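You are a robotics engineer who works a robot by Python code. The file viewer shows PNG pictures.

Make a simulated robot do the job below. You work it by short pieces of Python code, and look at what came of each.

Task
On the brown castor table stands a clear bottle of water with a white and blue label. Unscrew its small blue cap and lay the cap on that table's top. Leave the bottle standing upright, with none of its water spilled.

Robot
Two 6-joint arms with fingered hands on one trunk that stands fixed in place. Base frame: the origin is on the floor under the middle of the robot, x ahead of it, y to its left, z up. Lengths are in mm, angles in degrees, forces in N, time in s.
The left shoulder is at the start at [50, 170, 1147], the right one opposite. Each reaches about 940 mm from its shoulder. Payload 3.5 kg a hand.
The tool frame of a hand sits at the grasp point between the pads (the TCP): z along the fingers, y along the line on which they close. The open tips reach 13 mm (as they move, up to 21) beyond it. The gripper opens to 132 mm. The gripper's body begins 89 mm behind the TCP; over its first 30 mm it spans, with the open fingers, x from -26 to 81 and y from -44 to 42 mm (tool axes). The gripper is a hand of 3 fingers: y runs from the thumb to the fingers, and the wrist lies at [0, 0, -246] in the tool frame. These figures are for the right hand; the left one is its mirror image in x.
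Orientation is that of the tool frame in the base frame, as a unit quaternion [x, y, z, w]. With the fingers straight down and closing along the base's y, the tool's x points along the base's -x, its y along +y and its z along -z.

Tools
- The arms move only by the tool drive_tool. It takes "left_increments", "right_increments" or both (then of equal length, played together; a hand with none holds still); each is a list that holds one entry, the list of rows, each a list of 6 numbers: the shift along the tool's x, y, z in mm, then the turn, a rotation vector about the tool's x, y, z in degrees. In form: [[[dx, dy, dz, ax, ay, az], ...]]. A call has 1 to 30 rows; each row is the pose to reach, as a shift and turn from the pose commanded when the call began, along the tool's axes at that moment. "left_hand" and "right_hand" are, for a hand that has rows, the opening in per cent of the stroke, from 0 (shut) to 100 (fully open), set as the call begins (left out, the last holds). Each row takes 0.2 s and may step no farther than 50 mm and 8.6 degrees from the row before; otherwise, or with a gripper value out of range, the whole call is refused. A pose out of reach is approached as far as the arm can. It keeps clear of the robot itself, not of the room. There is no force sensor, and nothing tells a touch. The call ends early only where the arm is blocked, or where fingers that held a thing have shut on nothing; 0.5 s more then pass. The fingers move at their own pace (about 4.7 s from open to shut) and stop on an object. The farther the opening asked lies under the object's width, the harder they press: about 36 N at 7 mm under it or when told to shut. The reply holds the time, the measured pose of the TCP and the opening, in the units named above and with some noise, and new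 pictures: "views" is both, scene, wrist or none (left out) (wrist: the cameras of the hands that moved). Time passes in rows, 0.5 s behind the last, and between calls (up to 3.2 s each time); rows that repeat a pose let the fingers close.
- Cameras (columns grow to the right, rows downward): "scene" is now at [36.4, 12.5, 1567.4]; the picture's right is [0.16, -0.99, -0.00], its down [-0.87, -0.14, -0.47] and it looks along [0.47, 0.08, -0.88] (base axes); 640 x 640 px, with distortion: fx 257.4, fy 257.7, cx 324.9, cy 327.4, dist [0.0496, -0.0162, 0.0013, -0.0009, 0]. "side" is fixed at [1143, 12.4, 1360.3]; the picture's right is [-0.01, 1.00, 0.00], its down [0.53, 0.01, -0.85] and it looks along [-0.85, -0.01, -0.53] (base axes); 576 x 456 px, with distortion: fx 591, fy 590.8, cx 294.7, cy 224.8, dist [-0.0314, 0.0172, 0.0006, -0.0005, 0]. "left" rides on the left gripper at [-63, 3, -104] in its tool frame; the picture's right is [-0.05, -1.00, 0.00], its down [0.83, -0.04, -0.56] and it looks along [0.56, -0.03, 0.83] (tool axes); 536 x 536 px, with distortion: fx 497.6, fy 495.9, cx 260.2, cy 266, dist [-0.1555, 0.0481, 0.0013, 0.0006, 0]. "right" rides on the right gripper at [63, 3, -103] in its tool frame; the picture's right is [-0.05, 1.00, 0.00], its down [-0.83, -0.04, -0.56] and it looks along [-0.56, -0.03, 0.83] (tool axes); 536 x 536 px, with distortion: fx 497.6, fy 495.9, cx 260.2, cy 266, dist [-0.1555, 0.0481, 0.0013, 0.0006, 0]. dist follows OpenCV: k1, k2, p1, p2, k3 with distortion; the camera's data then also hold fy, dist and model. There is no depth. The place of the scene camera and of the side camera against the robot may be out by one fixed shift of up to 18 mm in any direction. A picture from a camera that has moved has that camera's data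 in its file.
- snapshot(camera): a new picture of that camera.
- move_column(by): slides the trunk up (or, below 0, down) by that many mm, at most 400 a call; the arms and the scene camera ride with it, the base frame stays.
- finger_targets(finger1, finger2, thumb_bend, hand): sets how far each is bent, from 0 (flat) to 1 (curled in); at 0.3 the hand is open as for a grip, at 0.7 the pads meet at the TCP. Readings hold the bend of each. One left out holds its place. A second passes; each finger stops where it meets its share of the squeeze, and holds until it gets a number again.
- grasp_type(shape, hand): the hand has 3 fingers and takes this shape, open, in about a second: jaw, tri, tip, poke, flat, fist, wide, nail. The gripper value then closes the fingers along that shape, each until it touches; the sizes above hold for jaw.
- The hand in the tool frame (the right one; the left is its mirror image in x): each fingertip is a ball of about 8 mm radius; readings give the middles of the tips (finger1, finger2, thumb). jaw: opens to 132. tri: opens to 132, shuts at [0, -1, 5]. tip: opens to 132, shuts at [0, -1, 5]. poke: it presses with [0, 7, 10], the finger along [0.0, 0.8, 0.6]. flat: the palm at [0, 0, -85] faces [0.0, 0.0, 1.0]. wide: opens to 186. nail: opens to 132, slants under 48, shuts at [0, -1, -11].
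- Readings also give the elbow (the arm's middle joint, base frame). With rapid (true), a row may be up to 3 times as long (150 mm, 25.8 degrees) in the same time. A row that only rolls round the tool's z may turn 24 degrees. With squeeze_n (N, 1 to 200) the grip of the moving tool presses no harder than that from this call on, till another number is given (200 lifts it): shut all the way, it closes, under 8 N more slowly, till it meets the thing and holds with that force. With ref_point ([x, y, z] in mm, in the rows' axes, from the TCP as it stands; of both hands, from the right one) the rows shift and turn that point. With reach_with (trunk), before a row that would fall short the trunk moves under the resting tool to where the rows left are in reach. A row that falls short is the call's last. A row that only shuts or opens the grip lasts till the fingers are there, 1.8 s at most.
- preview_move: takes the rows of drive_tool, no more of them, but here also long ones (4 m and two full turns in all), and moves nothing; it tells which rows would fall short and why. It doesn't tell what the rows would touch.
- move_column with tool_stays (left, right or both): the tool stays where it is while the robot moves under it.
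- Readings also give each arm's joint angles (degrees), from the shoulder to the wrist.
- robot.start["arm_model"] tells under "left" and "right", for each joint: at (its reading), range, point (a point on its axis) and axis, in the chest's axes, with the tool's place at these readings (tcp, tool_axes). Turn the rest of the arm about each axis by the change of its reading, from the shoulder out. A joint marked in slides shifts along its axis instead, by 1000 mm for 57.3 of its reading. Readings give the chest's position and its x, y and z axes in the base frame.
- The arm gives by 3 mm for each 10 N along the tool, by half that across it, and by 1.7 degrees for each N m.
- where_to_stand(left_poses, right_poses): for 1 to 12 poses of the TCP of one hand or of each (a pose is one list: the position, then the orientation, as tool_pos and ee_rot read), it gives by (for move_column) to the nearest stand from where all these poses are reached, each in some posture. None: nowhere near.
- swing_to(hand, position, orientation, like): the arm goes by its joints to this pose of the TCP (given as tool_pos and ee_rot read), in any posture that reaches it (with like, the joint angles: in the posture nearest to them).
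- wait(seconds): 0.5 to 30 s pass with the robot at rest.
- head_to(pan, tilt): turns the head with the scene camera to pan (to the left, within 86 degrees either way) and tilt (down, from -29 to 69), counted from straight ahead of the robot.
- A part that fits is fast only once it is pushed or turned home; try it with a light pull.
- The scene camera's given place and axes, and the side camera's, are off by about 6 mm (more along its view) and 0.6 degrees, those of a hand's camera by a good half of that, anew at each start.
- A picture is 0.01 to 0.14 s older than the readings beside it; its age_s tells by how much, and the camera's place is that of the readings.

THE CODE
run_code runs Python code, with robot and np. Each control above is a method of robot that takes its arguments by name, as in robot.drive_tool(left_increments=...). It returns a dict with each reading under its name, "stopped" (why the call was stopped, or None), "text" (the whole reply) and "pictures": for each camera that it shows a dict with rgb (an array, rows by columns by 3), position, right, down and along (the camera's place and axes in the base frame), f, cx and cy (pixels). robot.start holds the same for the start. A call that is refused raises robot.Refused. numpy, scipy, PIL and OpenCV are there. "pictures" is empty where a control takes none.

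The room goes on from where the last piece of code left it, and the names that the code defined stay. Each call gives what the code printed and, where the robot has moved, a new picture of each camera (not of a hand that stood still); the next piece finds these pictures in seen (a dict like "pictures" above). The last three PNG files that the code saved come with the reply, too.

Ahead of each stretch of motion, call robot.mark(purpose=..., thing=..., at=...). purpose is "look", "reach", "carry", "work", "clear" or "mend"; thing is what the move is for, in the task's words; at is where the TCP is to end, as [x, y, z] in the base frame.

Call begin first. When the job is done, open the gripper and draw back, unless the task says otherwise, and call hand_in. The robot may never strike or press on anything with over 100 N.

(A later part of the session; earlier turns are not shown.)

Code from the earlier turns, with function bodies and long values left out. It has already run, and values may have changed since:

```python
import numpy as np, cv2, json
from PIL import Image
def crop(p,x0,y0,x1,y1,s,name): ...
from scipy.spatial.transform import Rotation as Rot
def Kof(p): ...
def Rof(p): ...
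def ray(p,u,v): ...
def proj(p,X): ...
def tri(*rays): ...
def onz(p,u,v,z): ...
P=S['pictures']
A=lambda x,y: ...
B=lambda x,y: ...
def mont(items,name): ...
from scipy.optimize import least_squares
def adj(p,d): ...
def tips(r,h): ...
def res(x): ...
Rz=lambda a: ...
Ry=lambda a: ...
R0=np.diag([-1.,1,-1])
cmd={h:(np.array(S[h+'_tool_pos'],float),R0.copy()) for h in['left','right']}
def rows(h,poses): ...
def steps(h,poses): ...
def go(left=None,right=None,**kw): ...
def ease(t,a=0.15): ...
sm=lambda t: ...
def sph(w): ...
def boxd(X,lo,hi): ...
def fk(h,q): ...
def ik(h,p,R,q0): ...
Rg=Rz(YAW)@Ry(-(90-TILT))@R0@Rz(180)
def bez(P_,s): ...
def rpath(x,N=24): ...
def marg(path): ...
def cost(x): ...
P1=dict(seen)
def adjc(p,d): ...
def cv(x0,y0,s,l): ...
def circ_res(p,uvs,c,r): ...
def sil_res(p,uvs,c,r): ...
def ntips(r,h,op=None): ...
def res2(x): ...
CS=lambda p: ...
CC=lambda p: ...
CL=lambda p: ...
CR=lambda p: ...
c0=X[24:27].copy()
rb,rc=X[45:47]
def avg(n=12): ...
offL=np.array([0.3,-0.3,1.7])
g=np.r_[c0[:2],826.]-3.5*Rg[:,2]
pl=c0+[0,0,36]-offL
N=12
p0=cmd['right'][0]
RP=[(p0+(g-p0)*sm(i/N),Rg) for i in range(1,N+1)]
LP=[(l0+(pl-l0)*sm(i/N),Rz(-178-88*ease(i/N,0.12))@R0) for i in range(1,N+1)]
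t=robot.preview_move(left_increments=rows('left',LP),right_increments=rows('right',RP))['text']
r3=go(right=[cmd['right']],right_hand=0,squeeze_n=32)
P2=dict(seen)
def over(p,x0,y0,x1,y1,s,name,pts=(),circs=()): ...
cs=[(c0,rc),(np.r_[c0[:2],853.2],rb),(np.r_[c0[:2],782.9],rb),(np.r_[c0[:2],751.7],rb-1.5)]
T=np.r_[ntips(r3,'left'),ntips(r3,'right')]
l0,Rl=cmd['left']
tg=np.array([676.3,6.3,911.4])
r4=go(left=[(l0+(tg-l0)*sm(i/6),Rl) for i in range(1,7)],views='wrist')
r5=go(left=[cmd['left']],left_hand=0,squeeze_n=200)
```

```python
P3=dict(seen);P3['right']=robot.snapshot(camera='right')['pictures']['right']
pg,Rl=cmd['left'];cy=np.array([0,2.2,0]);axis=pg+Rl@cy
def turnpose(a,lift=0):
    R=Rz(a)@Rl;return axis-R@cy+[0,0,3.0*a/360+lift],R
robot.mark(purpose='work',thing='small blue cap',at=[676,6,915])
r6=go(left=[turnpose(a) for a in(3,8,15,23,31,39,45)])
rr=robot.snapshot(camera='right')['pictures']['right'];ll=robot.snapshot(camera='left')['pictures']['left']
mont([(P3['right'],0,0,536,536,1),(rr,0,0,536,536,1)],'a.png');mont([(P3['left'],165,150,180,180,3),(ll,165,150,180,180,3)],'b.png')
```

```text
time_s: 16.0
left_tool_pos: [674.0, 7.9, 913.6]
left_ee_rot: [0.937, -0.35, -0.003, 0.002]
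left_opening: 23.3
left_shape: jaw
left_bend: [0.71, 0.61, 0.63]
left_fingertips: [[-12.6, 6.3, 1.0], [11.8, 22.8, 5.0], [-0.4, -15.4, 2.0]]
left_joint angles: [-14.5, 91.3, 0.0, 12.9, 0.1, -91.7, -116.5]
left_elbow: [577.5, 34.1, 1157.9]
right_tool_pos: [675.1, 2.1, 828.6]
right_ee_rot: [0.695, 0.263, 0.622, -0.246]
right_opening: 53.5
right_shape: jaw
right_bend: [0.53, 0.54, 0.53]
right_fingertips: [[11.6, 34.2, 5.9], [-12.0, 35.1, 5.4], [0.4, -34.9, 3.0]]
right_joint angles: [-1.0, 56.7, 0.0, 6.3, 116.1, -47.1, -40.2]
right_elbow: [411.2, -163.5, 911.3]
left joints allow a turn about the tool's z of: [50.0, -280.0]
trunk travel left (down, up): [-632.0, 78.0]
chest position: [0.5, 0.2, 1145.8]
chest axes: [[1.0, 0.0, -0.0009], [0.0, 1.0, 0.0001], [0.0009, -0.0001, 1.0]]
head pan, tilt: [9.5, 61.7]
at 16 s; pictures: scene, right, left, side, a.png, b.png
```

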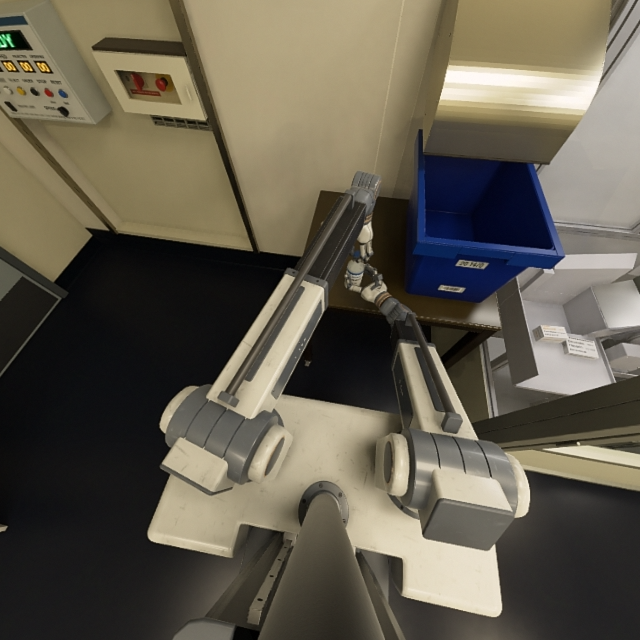

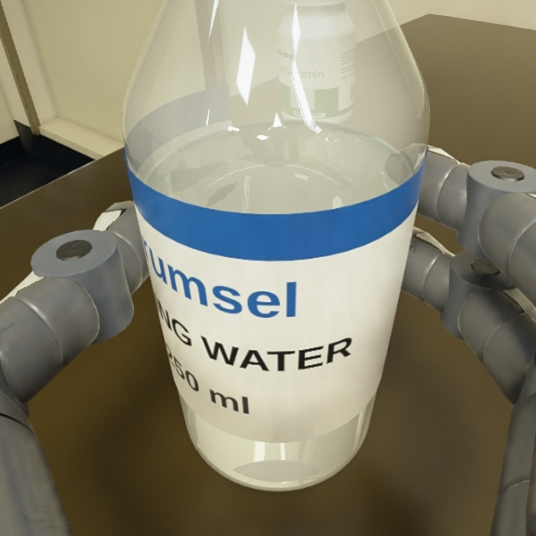

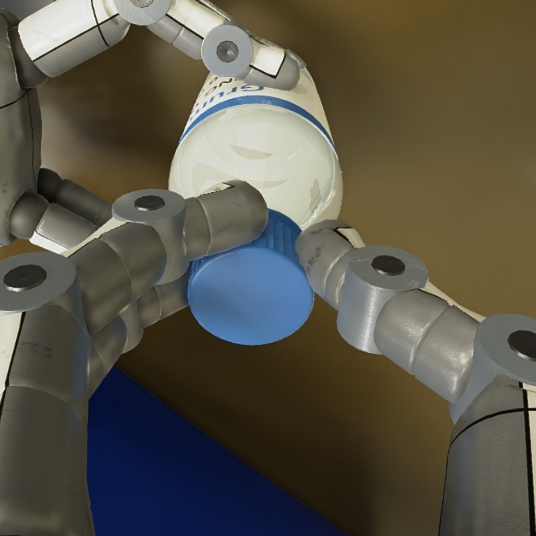

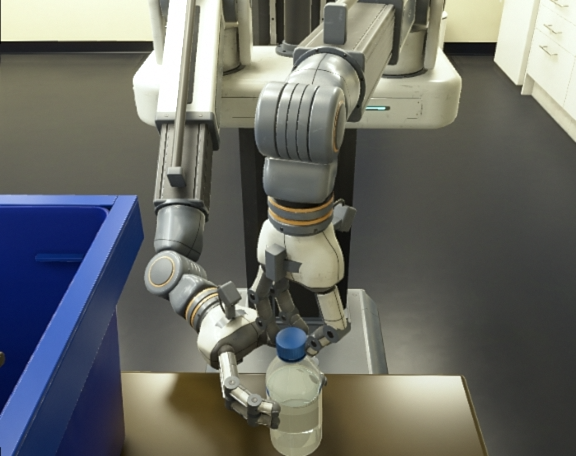

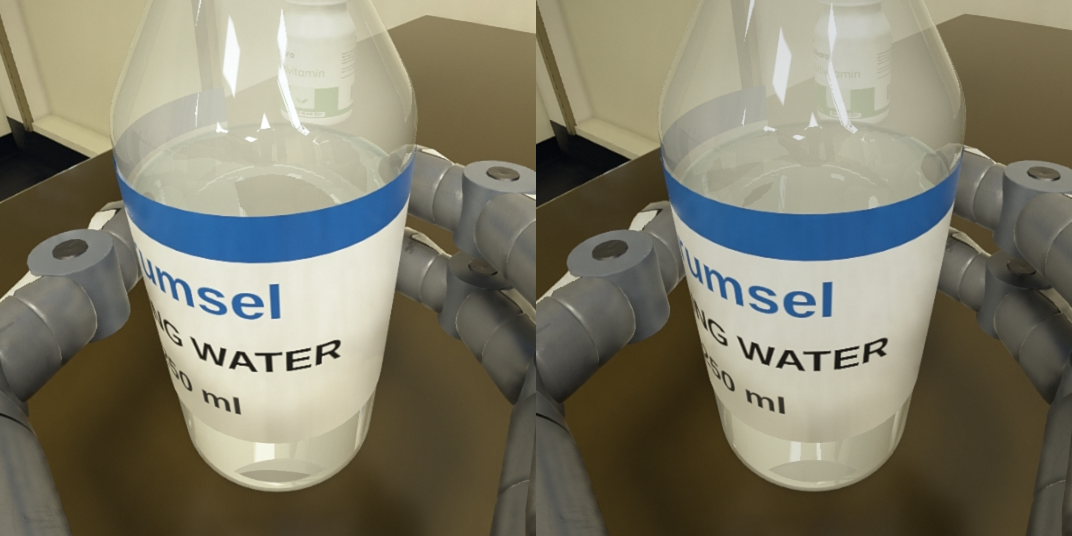

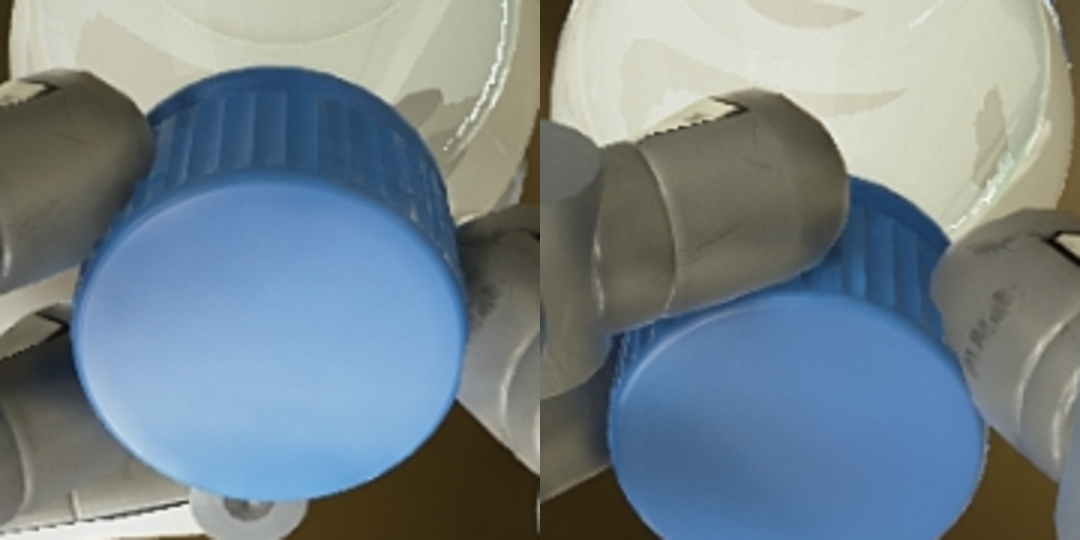

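```python
P4=dict(seen)
for h in('left','right'):
    print(h,np.degrees((Rot.from_quat(r6[h+'_ee_rot'])*Rot.from_quat(r5[h+'_ee_rot']).inv()).as_rotvec()).round(2).tolist(),np.array(r6[h+'_tool_pos'])-r5[h+'_tool_pos'])
def stack(cam,n=8):
    ps=[robot.snapshot(camera=cam)['pictures'][cam] for _ in range(n)];q=dict(ps[-1]);q['rgb']=np.mean([p['rgb'] for p in ps],0);return q
l4=stack('left');s4=stack('side')
def fitcap(p,uvs):
    o=least_squares(lambda c:circ_res(p,uvs,c,rc),c0);return o.x
def unwrap(p,c,a0,a1,r=rc):
    a=np.radians(np.arange(a0,a1,0.15));z=np.arange(2,-24,-0.12);Aa,Z=np.meshgrid(a,z)
    Y=np.c_[c[0]+r*np.cos(Aa).ravel(),c[1]+r*np.sin(Aa).ravel(),c[2]+Z.ravel()];uv=proj(p,Y).reshape(*Aa.shape,2).astype(np.float32)
    im=cv2.remap(np.asarray(p['rgb']).astype(np.float32),uv[...,0],uv[...,1],cv2.INTER_CUBIC)[...,1]
    return np.clip(128+8*(im-cv2.GaussianBlur(im,(0,0),25)),0,255).astype(np.uint8)
pa=CL(r4['pictures']['left']);ca=fitcap(pa,cv(100,120,3,[(273,420),(668,425),(470,590),(470,263),(330,540),(610,540)]))
pb=CL(P3['left']);cb=fitcap(pb,cv(165,150,3,[(73,330),(467,335),(270,499),(270,171),(130,448),(410,448)]))
pc=CL(l4);cc=fitcap(pc,[(187.5,292),(314,295),(251,345),(251,247),(205,328),(296,329)])
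print(ca,cb,cc)
Image.fromarray(np.vstack([unwrap(pa,ca,30,190),unwrap(pb,cb,30,190),unwrap(pc,cc,30,190)])).save('a.png')
crop(l4,165,170,365,360,5,'b.png');crop(s4,240,290,360,400,8,'c.png')
```

```text
left [0.14, 0.27, 45.06] [-2.3  2.9  1.2]
right [0.73, 0.64, 0.39] [ 1.8 -2.4  1.2]
[674.8   3.1 917. ] [674.2   3.  916.6] [681.5   0.1 915.5]
at 16 s; pictures: a.png, b.png, c.png
```

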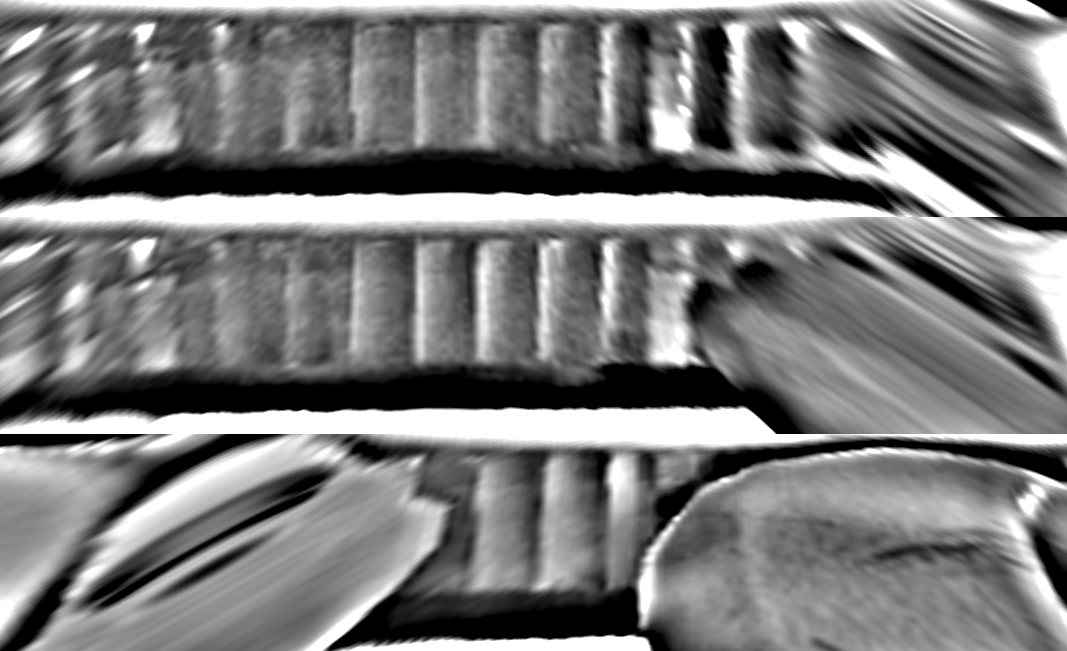

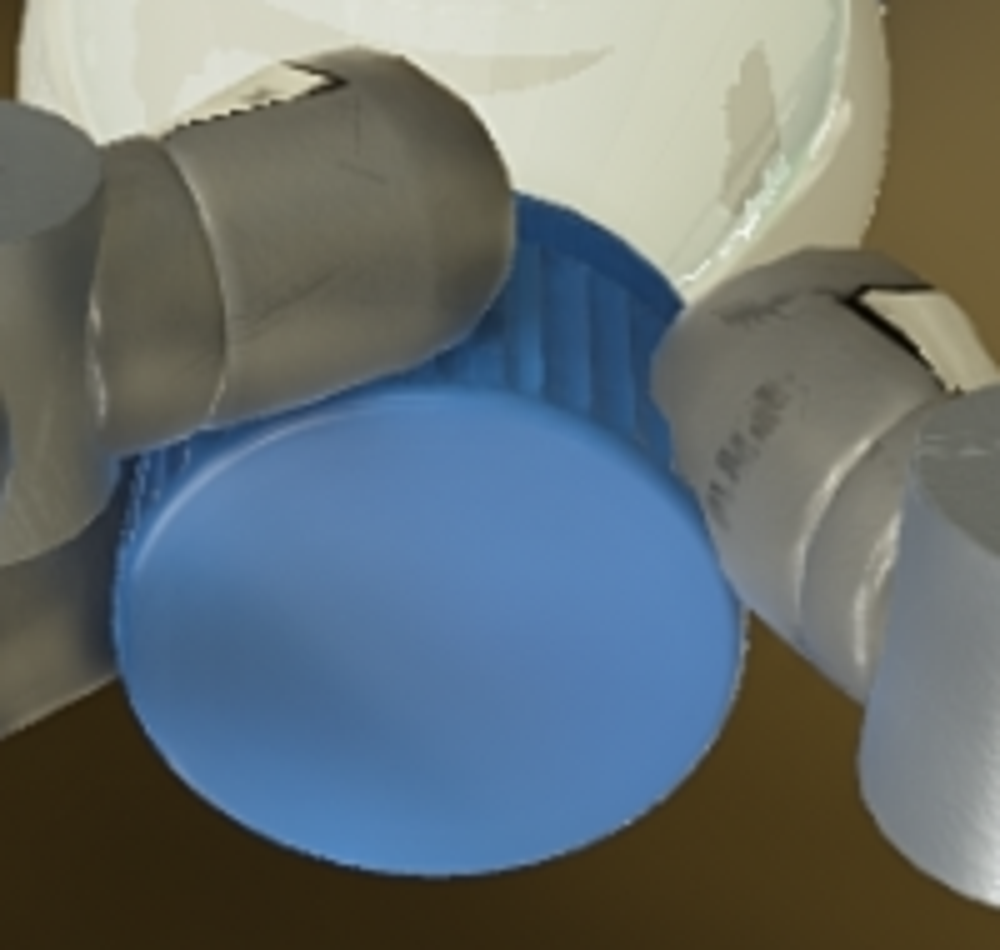

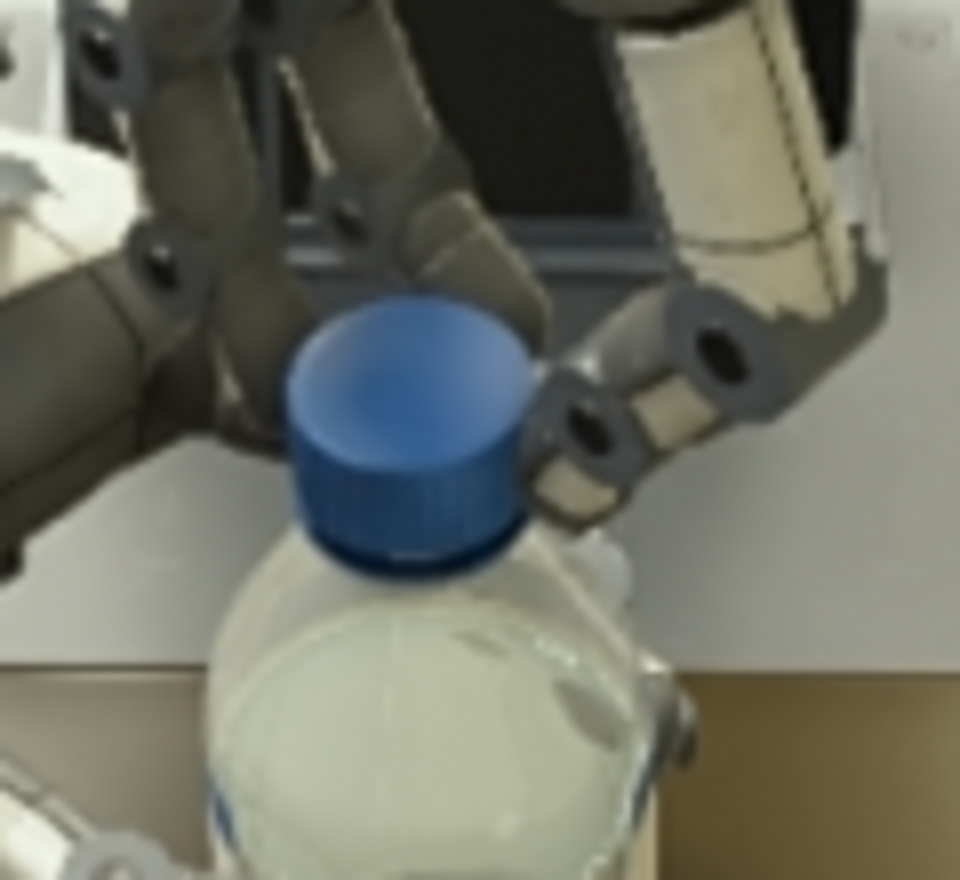

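```python
def drot(a,b):return np.degrees(Rot.from_matrix(Rof(b).T@Rof(a)).as_rotvec()).round(2).tolist(),(b['position']-a['position']).round(1).tolist()
print('L open->closed',drot(r4['pictures']['left'],P3['left']));print('L turn',drot(P3['left'],l4),cmd['left'][0]+cmd['left'][1]@[-63,3,-104]-(pg+Rl@[-63,3,-104]))
print('L earlier',drot(P['left'],P1['left']),drot(P1['left'],P2['left']),drot(P2['left'],r4['pictures']['left']))
rr4=stack('right')
print('R',drot(P1['right'],P2['right']),drot(P2['right'],P3['right']),drot(P3['right'],rr4))
def gray(p):return cv2.cvtColor(np.asarray(p['rgb']).astype(np.float32),cv2.COLOR_RGB2GRAY)
def shift(a,b,x0,y0,x1,y1):
    W=np.array([[1,0,x0],[0,1,y0]],np.float32)
    _,W=cv2.findTransformECC(gray(a)[y0:y1,x0:x1].copy(),gray(b),W,cv2.MOTION_TRANSLATION,(3,100,1e-6),None,3);return (W[:,2]-[x0,y0]).round(2).tolist()
print(shift(P3['right'],rr4,5,90,95,160),shift(P3['right'],rr4,410,3,500,50),shift(P2['right'],P3['right'],5,90,95,160))
T=tips(r6,'left');over(CL(l4),120,150,420,400,3,'a.png',T,[(cc,rc)]);over(CL(P3['left']),120,150,420,400,3,'b.png',tips(r5,'left'),[(cb,rc),(cb-[0,0,9],rc)])
```

```text
L open->closed ([-0.01, 0.09, -0.01], [0.1, -0.1, -0.2])
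L turn ([0.2, 0.27, 44.89], [-44.1, -18.5, -0.1]) [-42.9 -22.1   0.4]
L earlier ([-0.11, 0.15, -177.76], [-43.1, -223.6, -35.9]) ([-0.06, 0.18, -88.09], [63.6, 58.4, -57.9]) ([-0.06, -0.04, 0.01], [-0.5, 0.7, -40.0])
R ([-0.06, -0.0, 0.02], [44.2, 41.4, -4.7]) ([-0.04, -0.04, 0.01], [-0.2, -0.1, 0.1]) ([0.8, 0.59, 0.45], [4.6, -3.5, 1.5])
[6.71, 3.05] [4.15, -1.76] [-0.01, -0.18]
at 16 s; pictures: a.png, b.png
```

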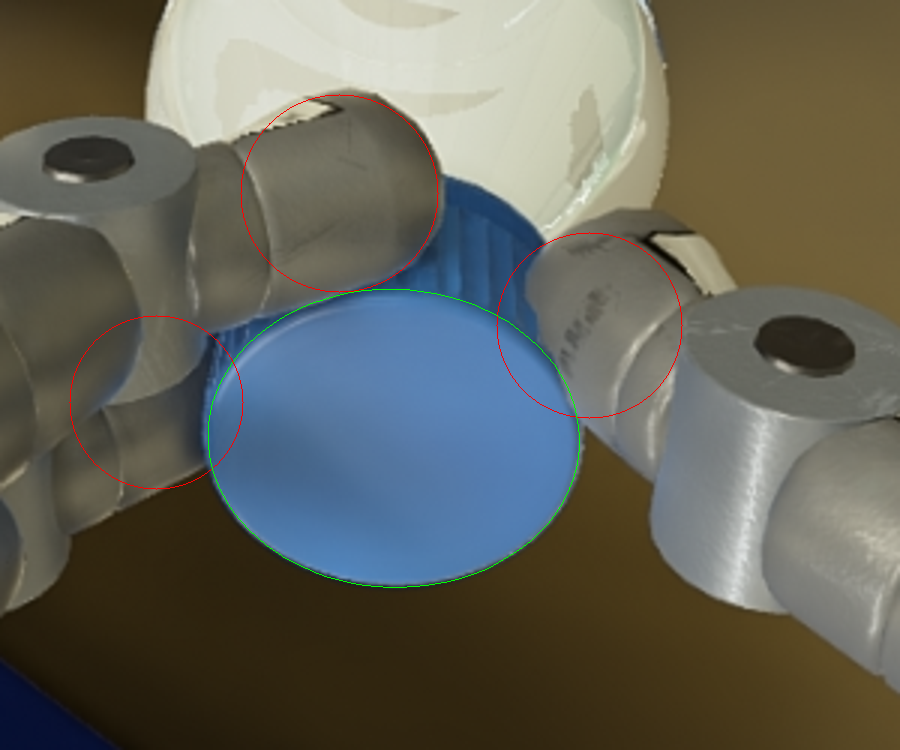

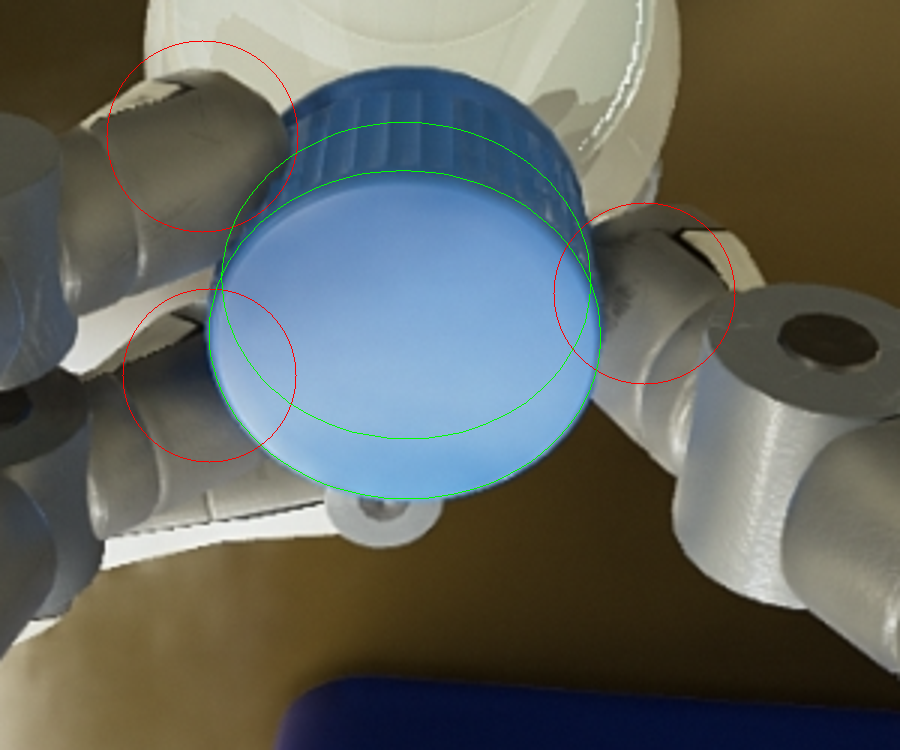

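```python
robot.mark(purpose='mend',thing='small blue cap',at=[676,2,913])
ra=go(left=[cmd['left']],left_hand=36)
pA=cmd['left'][0];pB=pg+Rl@[3,0,0]+[0,0,0.8]
r7=go(left=[(pA+(pB-pA)*s,Rz(45*(1-s))@Rl) for s in(0.13,0.315,0.5,0.685,0.87,1)])
l5=stack('left');rr5=stack('right');s5=stack('side')
print(drot(P3['right'],rr5),shift(P3['right'],rr5,170,275,350,420),shift(P3['right'],rr5,200,455,360,500))
crop(l5,100,120,440,400,3,'a.png')
```

```text
time_s: 17.5
left_tool_pos: [674.4, 7.2, 914.1]
left_ee_rot: [0.937, -0.35, 0.0, -0.001]
left_opening: 48.0
left_shape: jaw
left_bend: [0.55, 0.55, 0.56]
left_fingertips: [[-12.0, 33.5, 5.2], [12.1, 31.2, 5.2], [0.5, -31.7, 3.8]]
left_joint angles: [-14.6, 91.4, 0.0, 12.9, -0.1, -91.3, -116.3]
left_elbow: [579.3, 31.4, 1159.4]
right_tool_pos: [672.5, 3.7, 828.1]
right_ee_rot: [0.694, 0.267, 0.625, -0.239]
right_opening: 53.5
right_shape: jaw
right_bend: [0.54, 0.54, 0.53]
right_fingertips: [[11.7, 33.7, 5.6], [-12.6, 35.6, 4.9], [0.4, -34.9, 3.0]]
right_joint angles: [-1.3, 56.5, 0.0, 6.2, 116.9, -46.6, -41.7]
right_elbow: [404.0, -162.1, 910.0]
left joints allow a turn about the tool's z of: [50.0, -280.0]
trunk travel left (down, up): [-632.0, 78.0]
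chest position: [0.6, 0.1, 1145.8]
chest axes: [[1.0, 0.0, -0.0011], [0.0, 1.0, 0.0002], [0.0011, -0.0002, 1.0]]
head pan, tilt: [9.5, 61.7]
time_s: 19.1
left_tool_pos: [676.3, 3.5, 914.1]
left_ee_rot: [0.732, -0.681, 0.0, 0.0]
left_opening: 47.8
left_shape: jaw
left_bend: [0.56, 0.55, 0.56]
left_fingertips: [[-11.9, 31.4, 5.5], [12.1, 31.2, 5.2], [0.5, -31.7, 3.8]]
left_joint angles: [-15.0, 91.4, 0.0, 13.1, 0.0, -91.3, -160.9]
left_elbow: [579.9, 28.2, 1163.0]
right_tool_pos: [672.4, 3.7, 828.1]
right_ee_rot: [0.694, 0.267, 0.625, -0.239]
right_opening: 53.4
right_shape: jaw
right_bend: [0.54, 0.54, 0.53]
right_fingertips: [[11.7, 33.7, 5.6], [-12.6, 35.6, 4.9], [0.5, -36.4, 3.0]]
right_joint angles: [-1.3, 56.5, 0.0, 6.2, 116.9, -46.6, -41.7]
right_elbow: [404.0, -162.1, 910.0]
left joints allow a turn about the tool's z of: [10.0, -330.0]
trunk travel left (down, up): [-632.0, 78.0]
chest position: [0.7, 0.1, 1145.8]
chest axes: [[1.0, 0.0, -0.0011], [0.0, 1.0, 0.0002], [0.0011, -0.0002, 1.0]]
head pan, tilt: [9.5, 61.7]
([0.04, -0.01, 0.11], [0.6, 0.1, 1.3]) [6.55, 0.13] [2.62, 0.65]
at 19 s; pictures: scene, right, left, side, a.png
```

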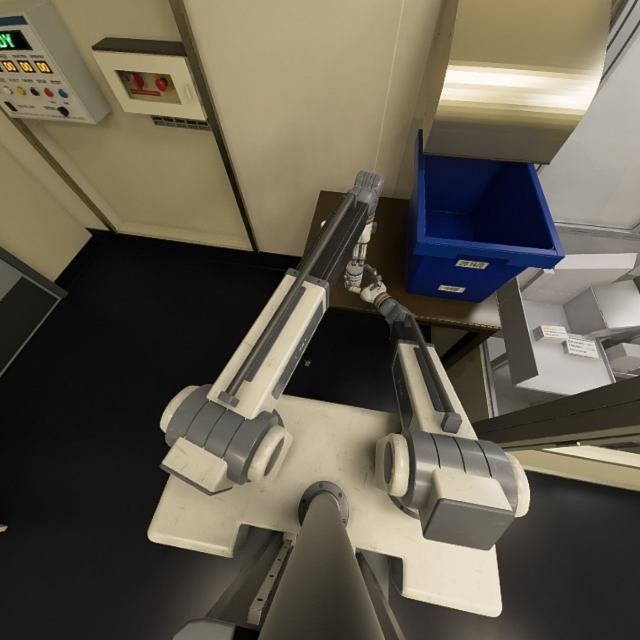

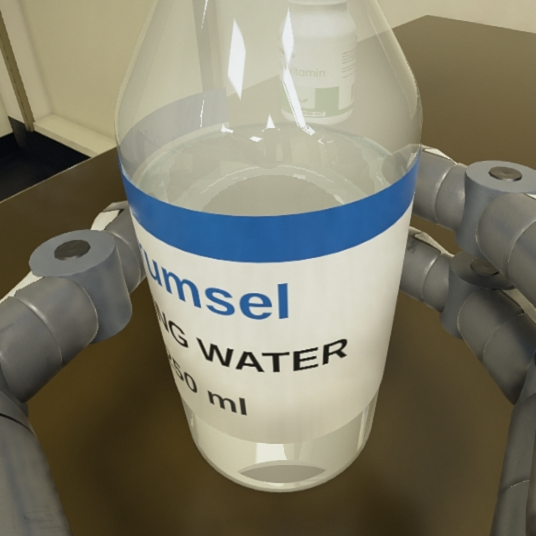

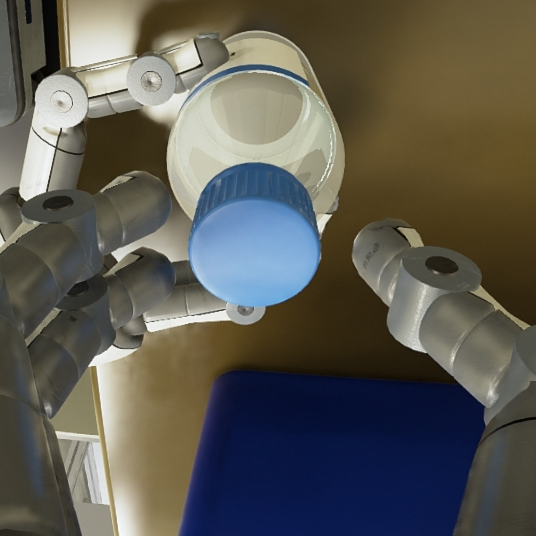

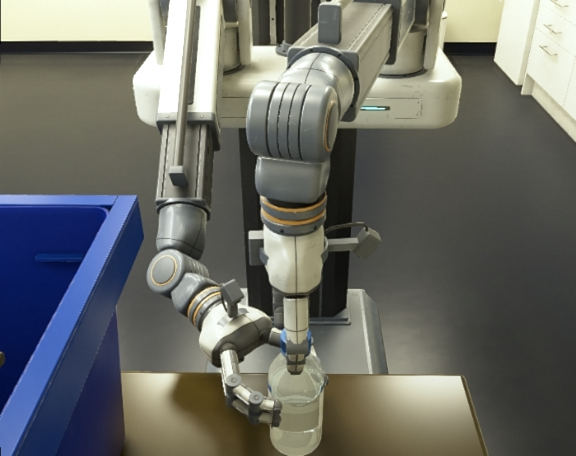

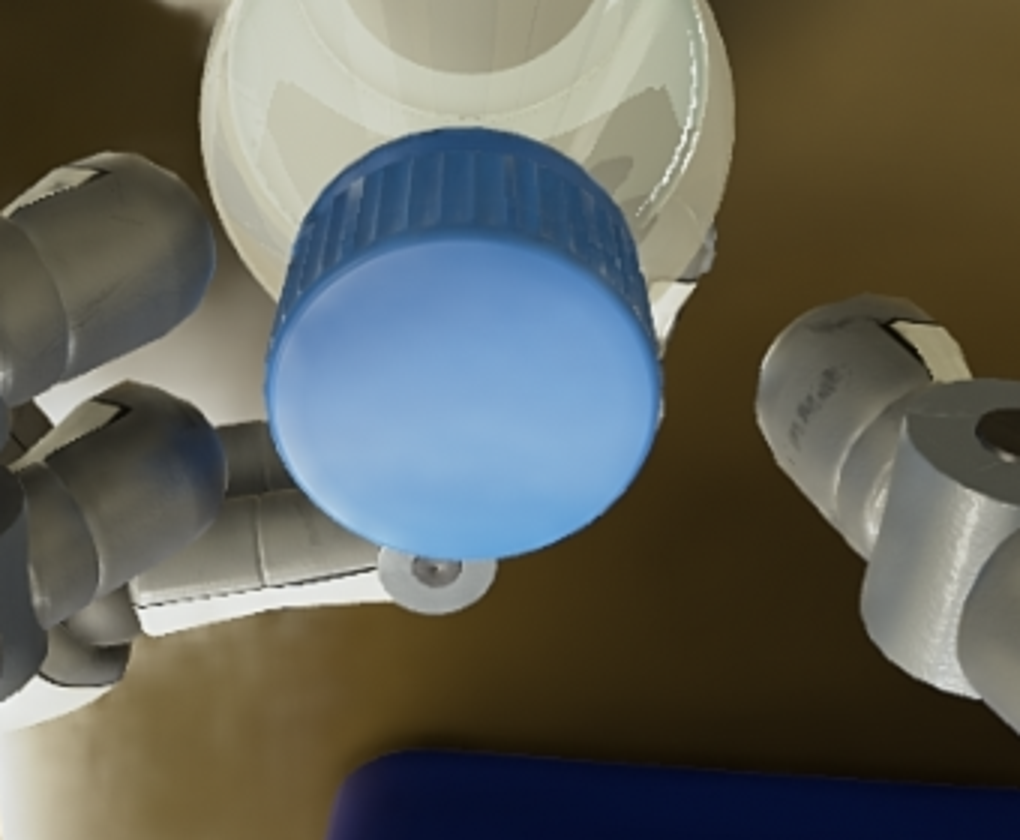

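```python
pd_=CL(l5);cd=fitcap(pd_,cv(100,120,3,[(267,388),(661,392),(464,559),(464,228),(324,508),(604,508)]));print(cd,ca)
Image.fromarray(np.vstack([unwrap(pa,ca,30,160),unwrap(pd_,cd,30,160)])).save('a.png')
a_=r4['pictures']['left']
print('ribs',shift(a_,l5,232,184,282,204),'lower rim',shift(a_,l5,205,285,310,320),'top rim',shift(a_,l5,215,168,300,185))
def enh(p,x0,y0):
    g=gray(p)[y0:y0+70,x0:x0+140];g=cv2.resize(g,None,fx=7,fy=7,interpolation=cv2.INTER_CUBIC);return np.clip((g-np.median(g[150:230,350:650]))*6+128,0,255).astype(np.uint8)
Image.fromarray(np.vstack([enh(a_,187,165),enh(l5,185,155)])).save('b.png')
```

```text
[674.6   2.  915.2] [674.8   3.1 917. ]
ribs [13.84, 4.18] lower rim [-2.31, -10.08] top rim [-2.46, -9.92]
at 19 s; pictures: a.png, b.png
```

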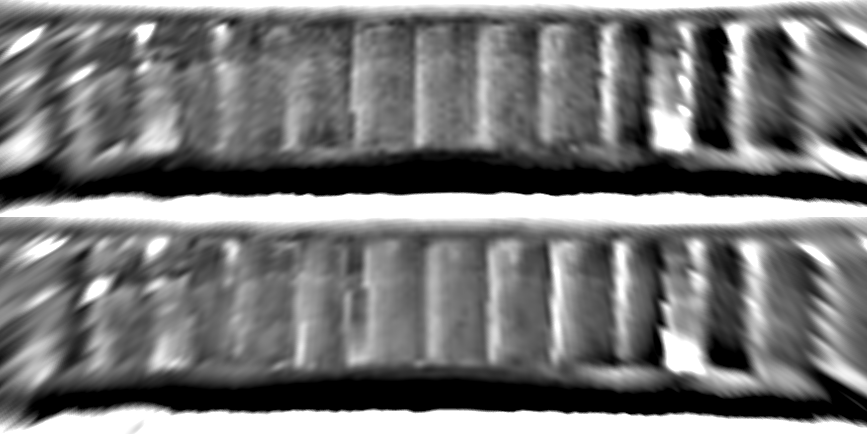

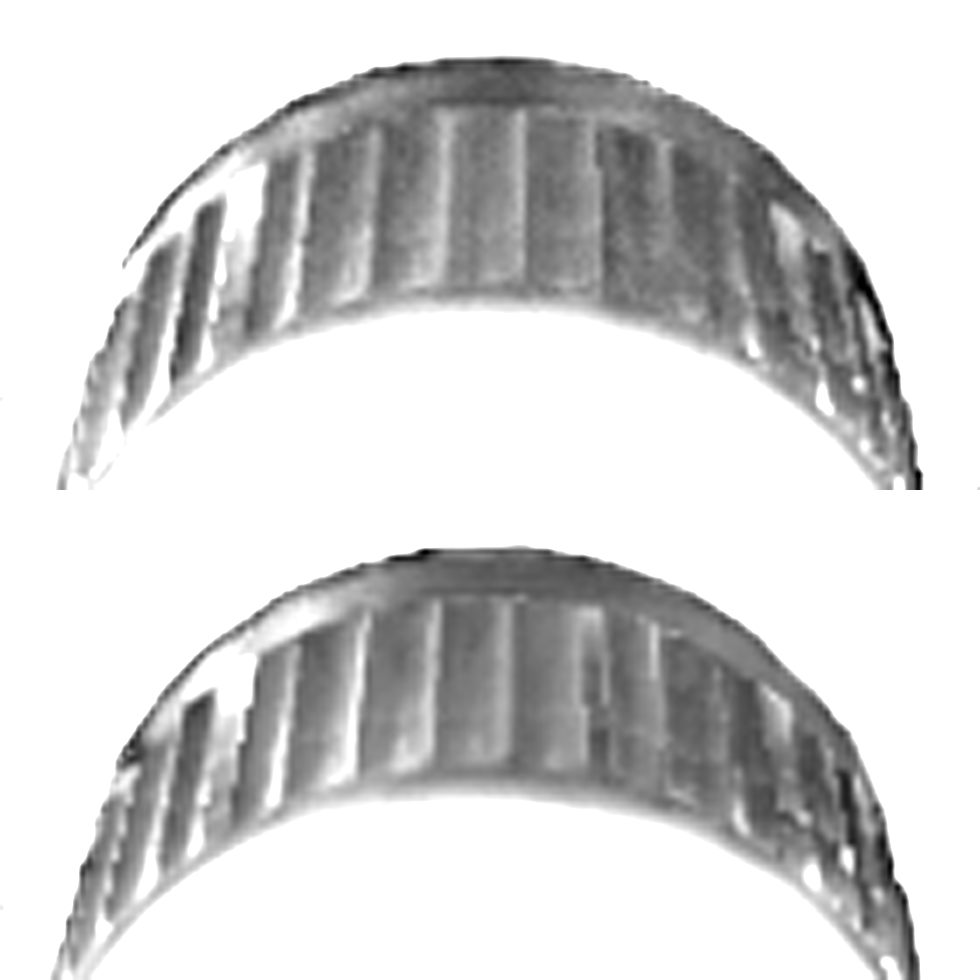

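```python
import io,contextlib
def q_go(**k):
    with contextlib.redirect_stdout(io.StringIO()):r=go(**k)
    if r['stopped']:print('STOPPED',r['stopped'])
    return r
def status(r):
    l=robot.snapshot(camera='left')['pictures']['left'];g=robot.snapshot(camera='right')['pictures']['right']
    dl=np.degrees((Rot.from_matrix(Rof(l).T@Rof(l5))*Rot.from_matrix(cmd['left'][1]@Rl.T).inv()).as_rotvec()).round(2).tolist()
    print(r['time_s'],r['left_tool_pos'],r['left_opening'],r['left_bend'],r['left_fingertips'],'j7',r['left_joint angles'][6],'\n   Lgive',dl,'Rgive',drot(rr5,g),r['right_opening'])
    return l,g
robot.mark(purpose='work',thing='small blue cap',at=[676,3,915])
r8=q_go(left=[cmd['left']],left_hand=0,squeeze_n=200);l8,g8=status(r8)
pg=cmd['left'][0];cy=np.array([-2.5,2.4,0]);axis=pg+Rl@cy
r9=q_go(left=[turnpose(a) for a in(2,5,8)]);l9,g9=status(r9)
mont([(l8,165,140,180,180,3),(l9,165,140,180,180,3)],'b.png')
```

```text
20.6 [676.1, 2.3, 913.9] 25.0 [0.62, 0.64, 0.63] [[-12.8, 21.8, 4.2], [11.7, 19.7, 5.1], [-0.1, -18.1, 2.5]] j7 -160.9 
   Lgive [-0.12, 0.01, -0.1] Rgive ([-0.03, -0.03, -0.0], [-0.2, 0.1, 0.1]) 53.4
22.2 [676.0, 0.8, 914.9] 24.7 [0.62, 0.64, 0.63] [[-12.8, 21.8, 4.2], [11.7, 19.7, 5.1], [-0.1, -18.1, 2.5]] j7 -153.6 
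   Lgive [0.23, -0.09, -0.91] Rgive ([0.13, -0.11, 0.64], [-0.5, -2.5, -0.8]) 53.4
at 22 s; pictures: scene, left, side, b.png
```

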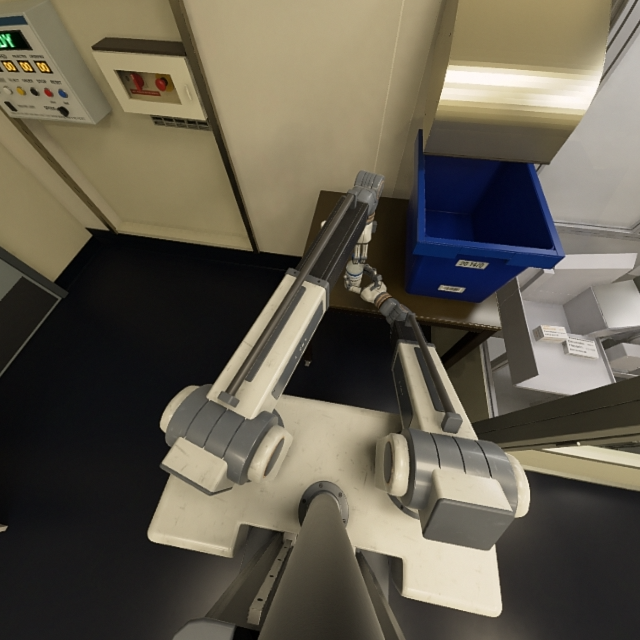

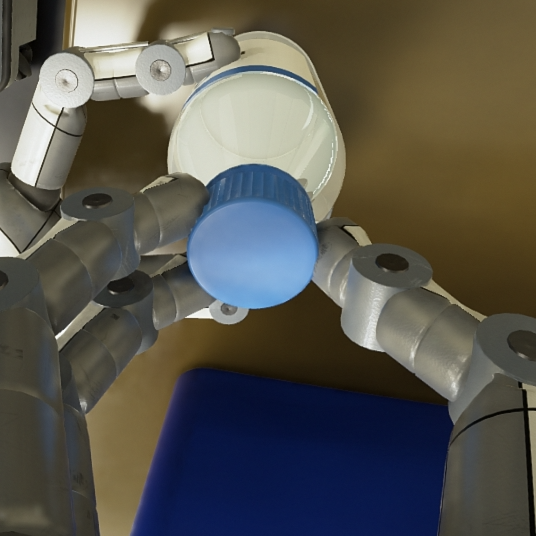

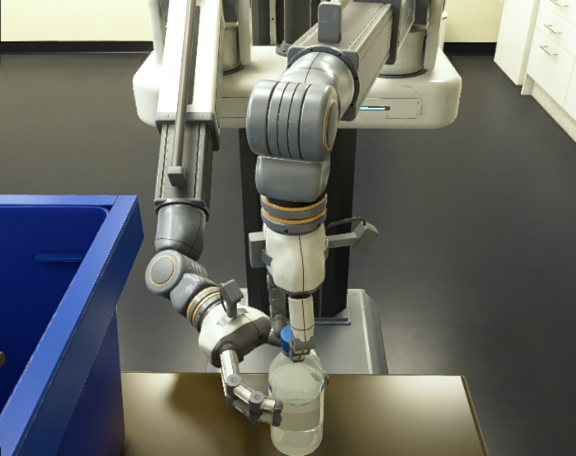

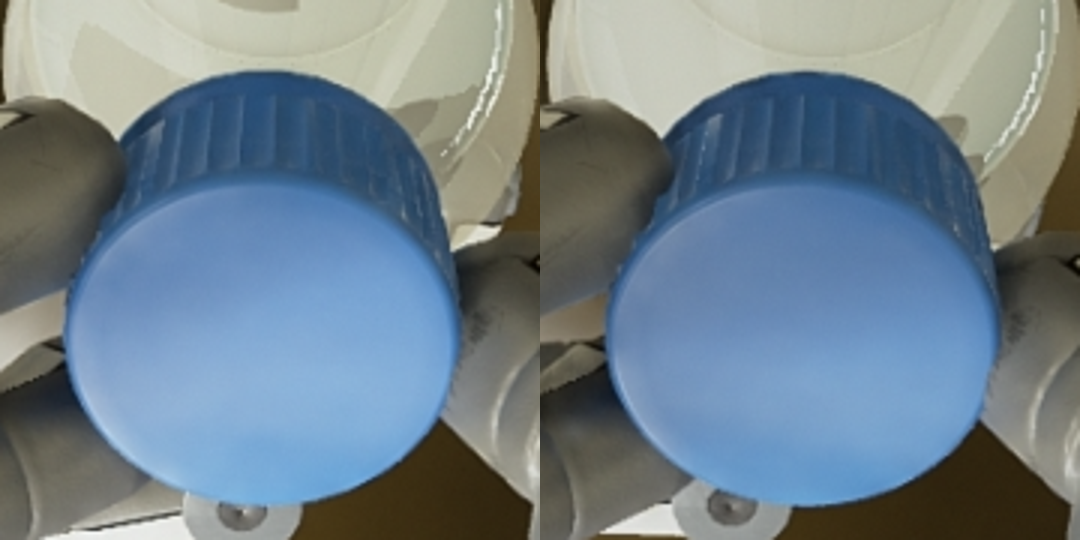

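```python
print('label',shift(g8,g9,170,275,350,420),'edge',shift(g8,g9,395,70,430,125),shift(g8,g9,105,90,140,150))
r10=q_go(left=[turnpose(a) for a in(12,16)]);l10,g10=status(r10)
print('label',shift(g8,g10,170,275,350,420),'edge',shift(g8,g10,395,70,430,125),shift(g8,g10,105,90,140,150))
Image.fromarray(np.vstack([enh(l,183,155)[:350] for l in(l8,l9,l10)])).save('b.png')
```

```text
label [1.53, 0.27] edge [-0.07, -0.03] [-0.52, 1.89]
23.0 [676.5, 3.6, 914.3] 23.9 [0.62, 0.65, 0.63] [[-12.8, 21.8, 4.2], [12.0, 18.5, 4.1], [-0.1, -18.1, 2.5]] j7 -145.9 
   Lgive [0.1, 0.22, -1.13] Rgive ([-0.15, -0.1, 0.97], [1.0, -2.5, -1.9]) 53.4
label [1.88, -0.12] edge [-1.76, -0.77] [-1.47, 1.64]
at 23 s; pictures: scene, left, side, b.png
```

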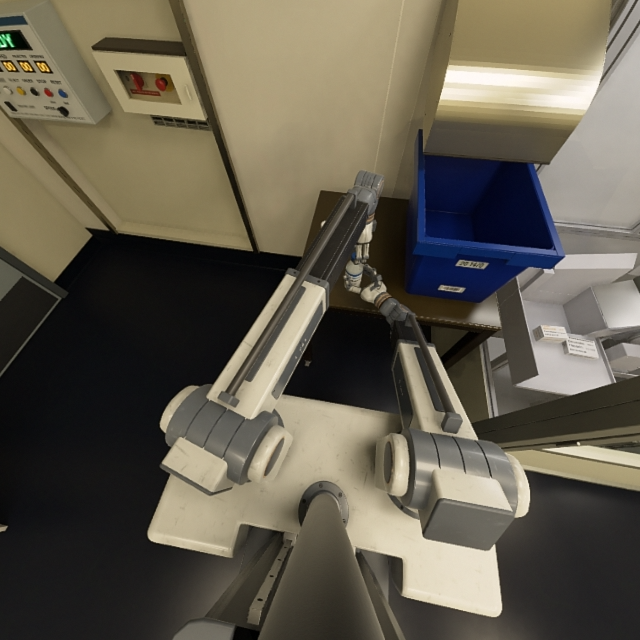

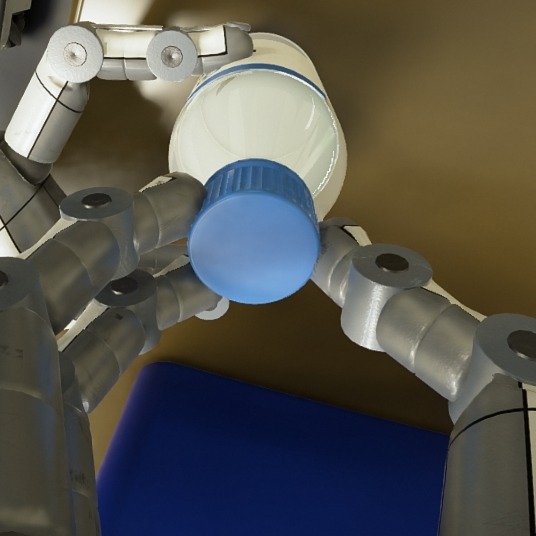

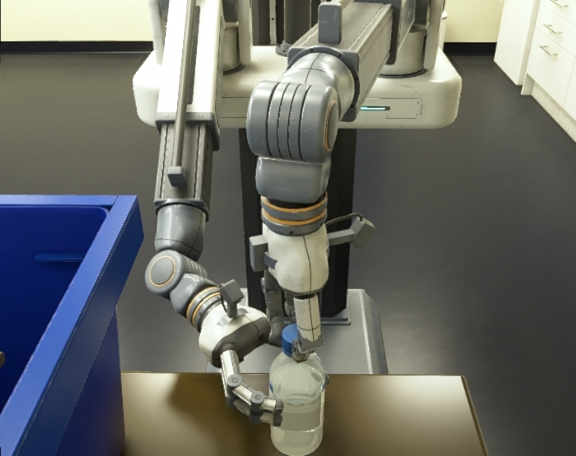

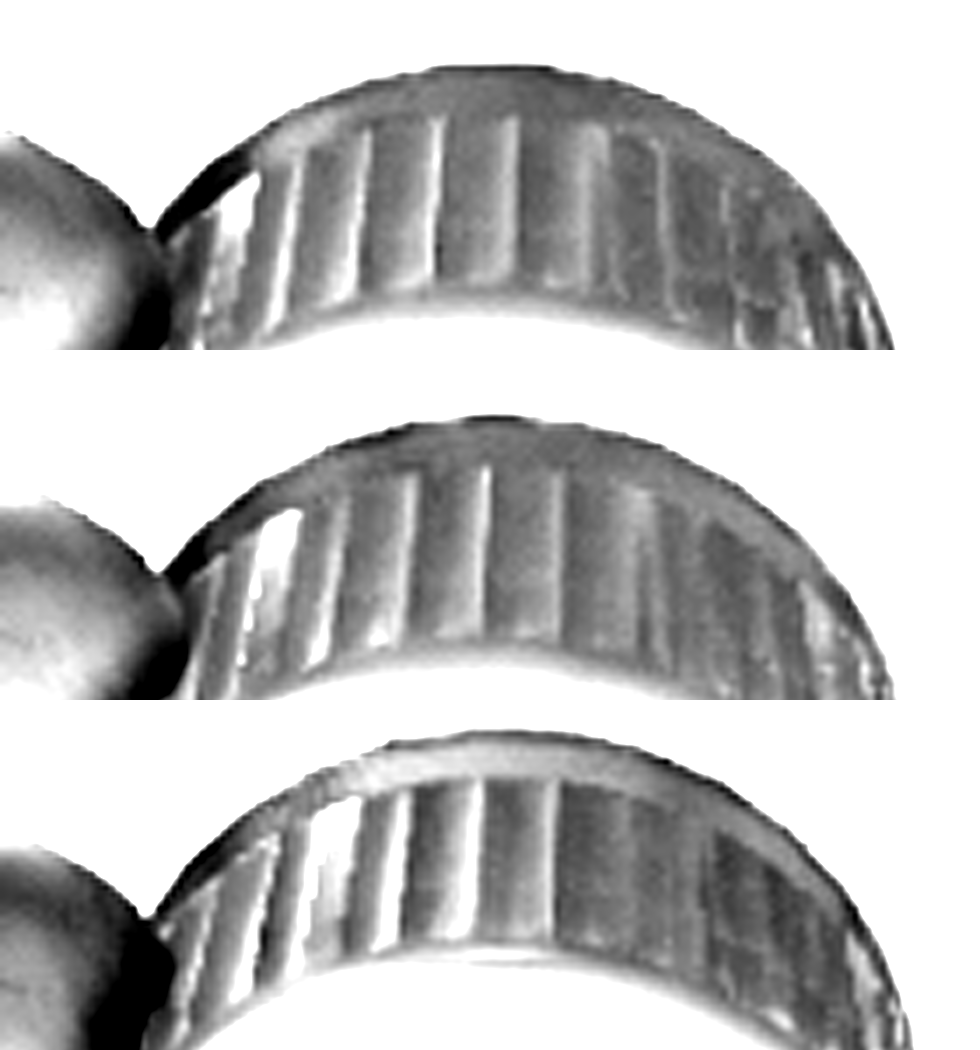

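```python
r11=q_go(left=[turnpose(a) for a in(20,24)]);l11,g11=status(r11)
print('label',shift(g8,g11,170,275,350,420),'edge',shift(g8,g11,395,70,430,125),shift(g8,g11,105,90,140,150))
Image.fromarray(np.vstack([enh(l,183,148)[:380] for l in(l9,l10,l11)])).save('b.png')
```

```text
23.8 [677.3, 3.2, 915.8] 23.2 [0.61, 0.67, 0.64] [[-12.9, 22.9, 5.2], [11.8, 14.7, 3.5], [-0.1, -18.1, 2.5]] j7 -138.2 
   Lgive [0.16, 0.36, -1.28] Rgive ([-0.29, -0.17, 1.16], [1.1, -2.1, -1.8]) 53.4
label [1.49, -1.22] edge [-3.39, -1.67] [-2.17, 1.55]
at 24 s; pictures: scene, left, side, b.png
```

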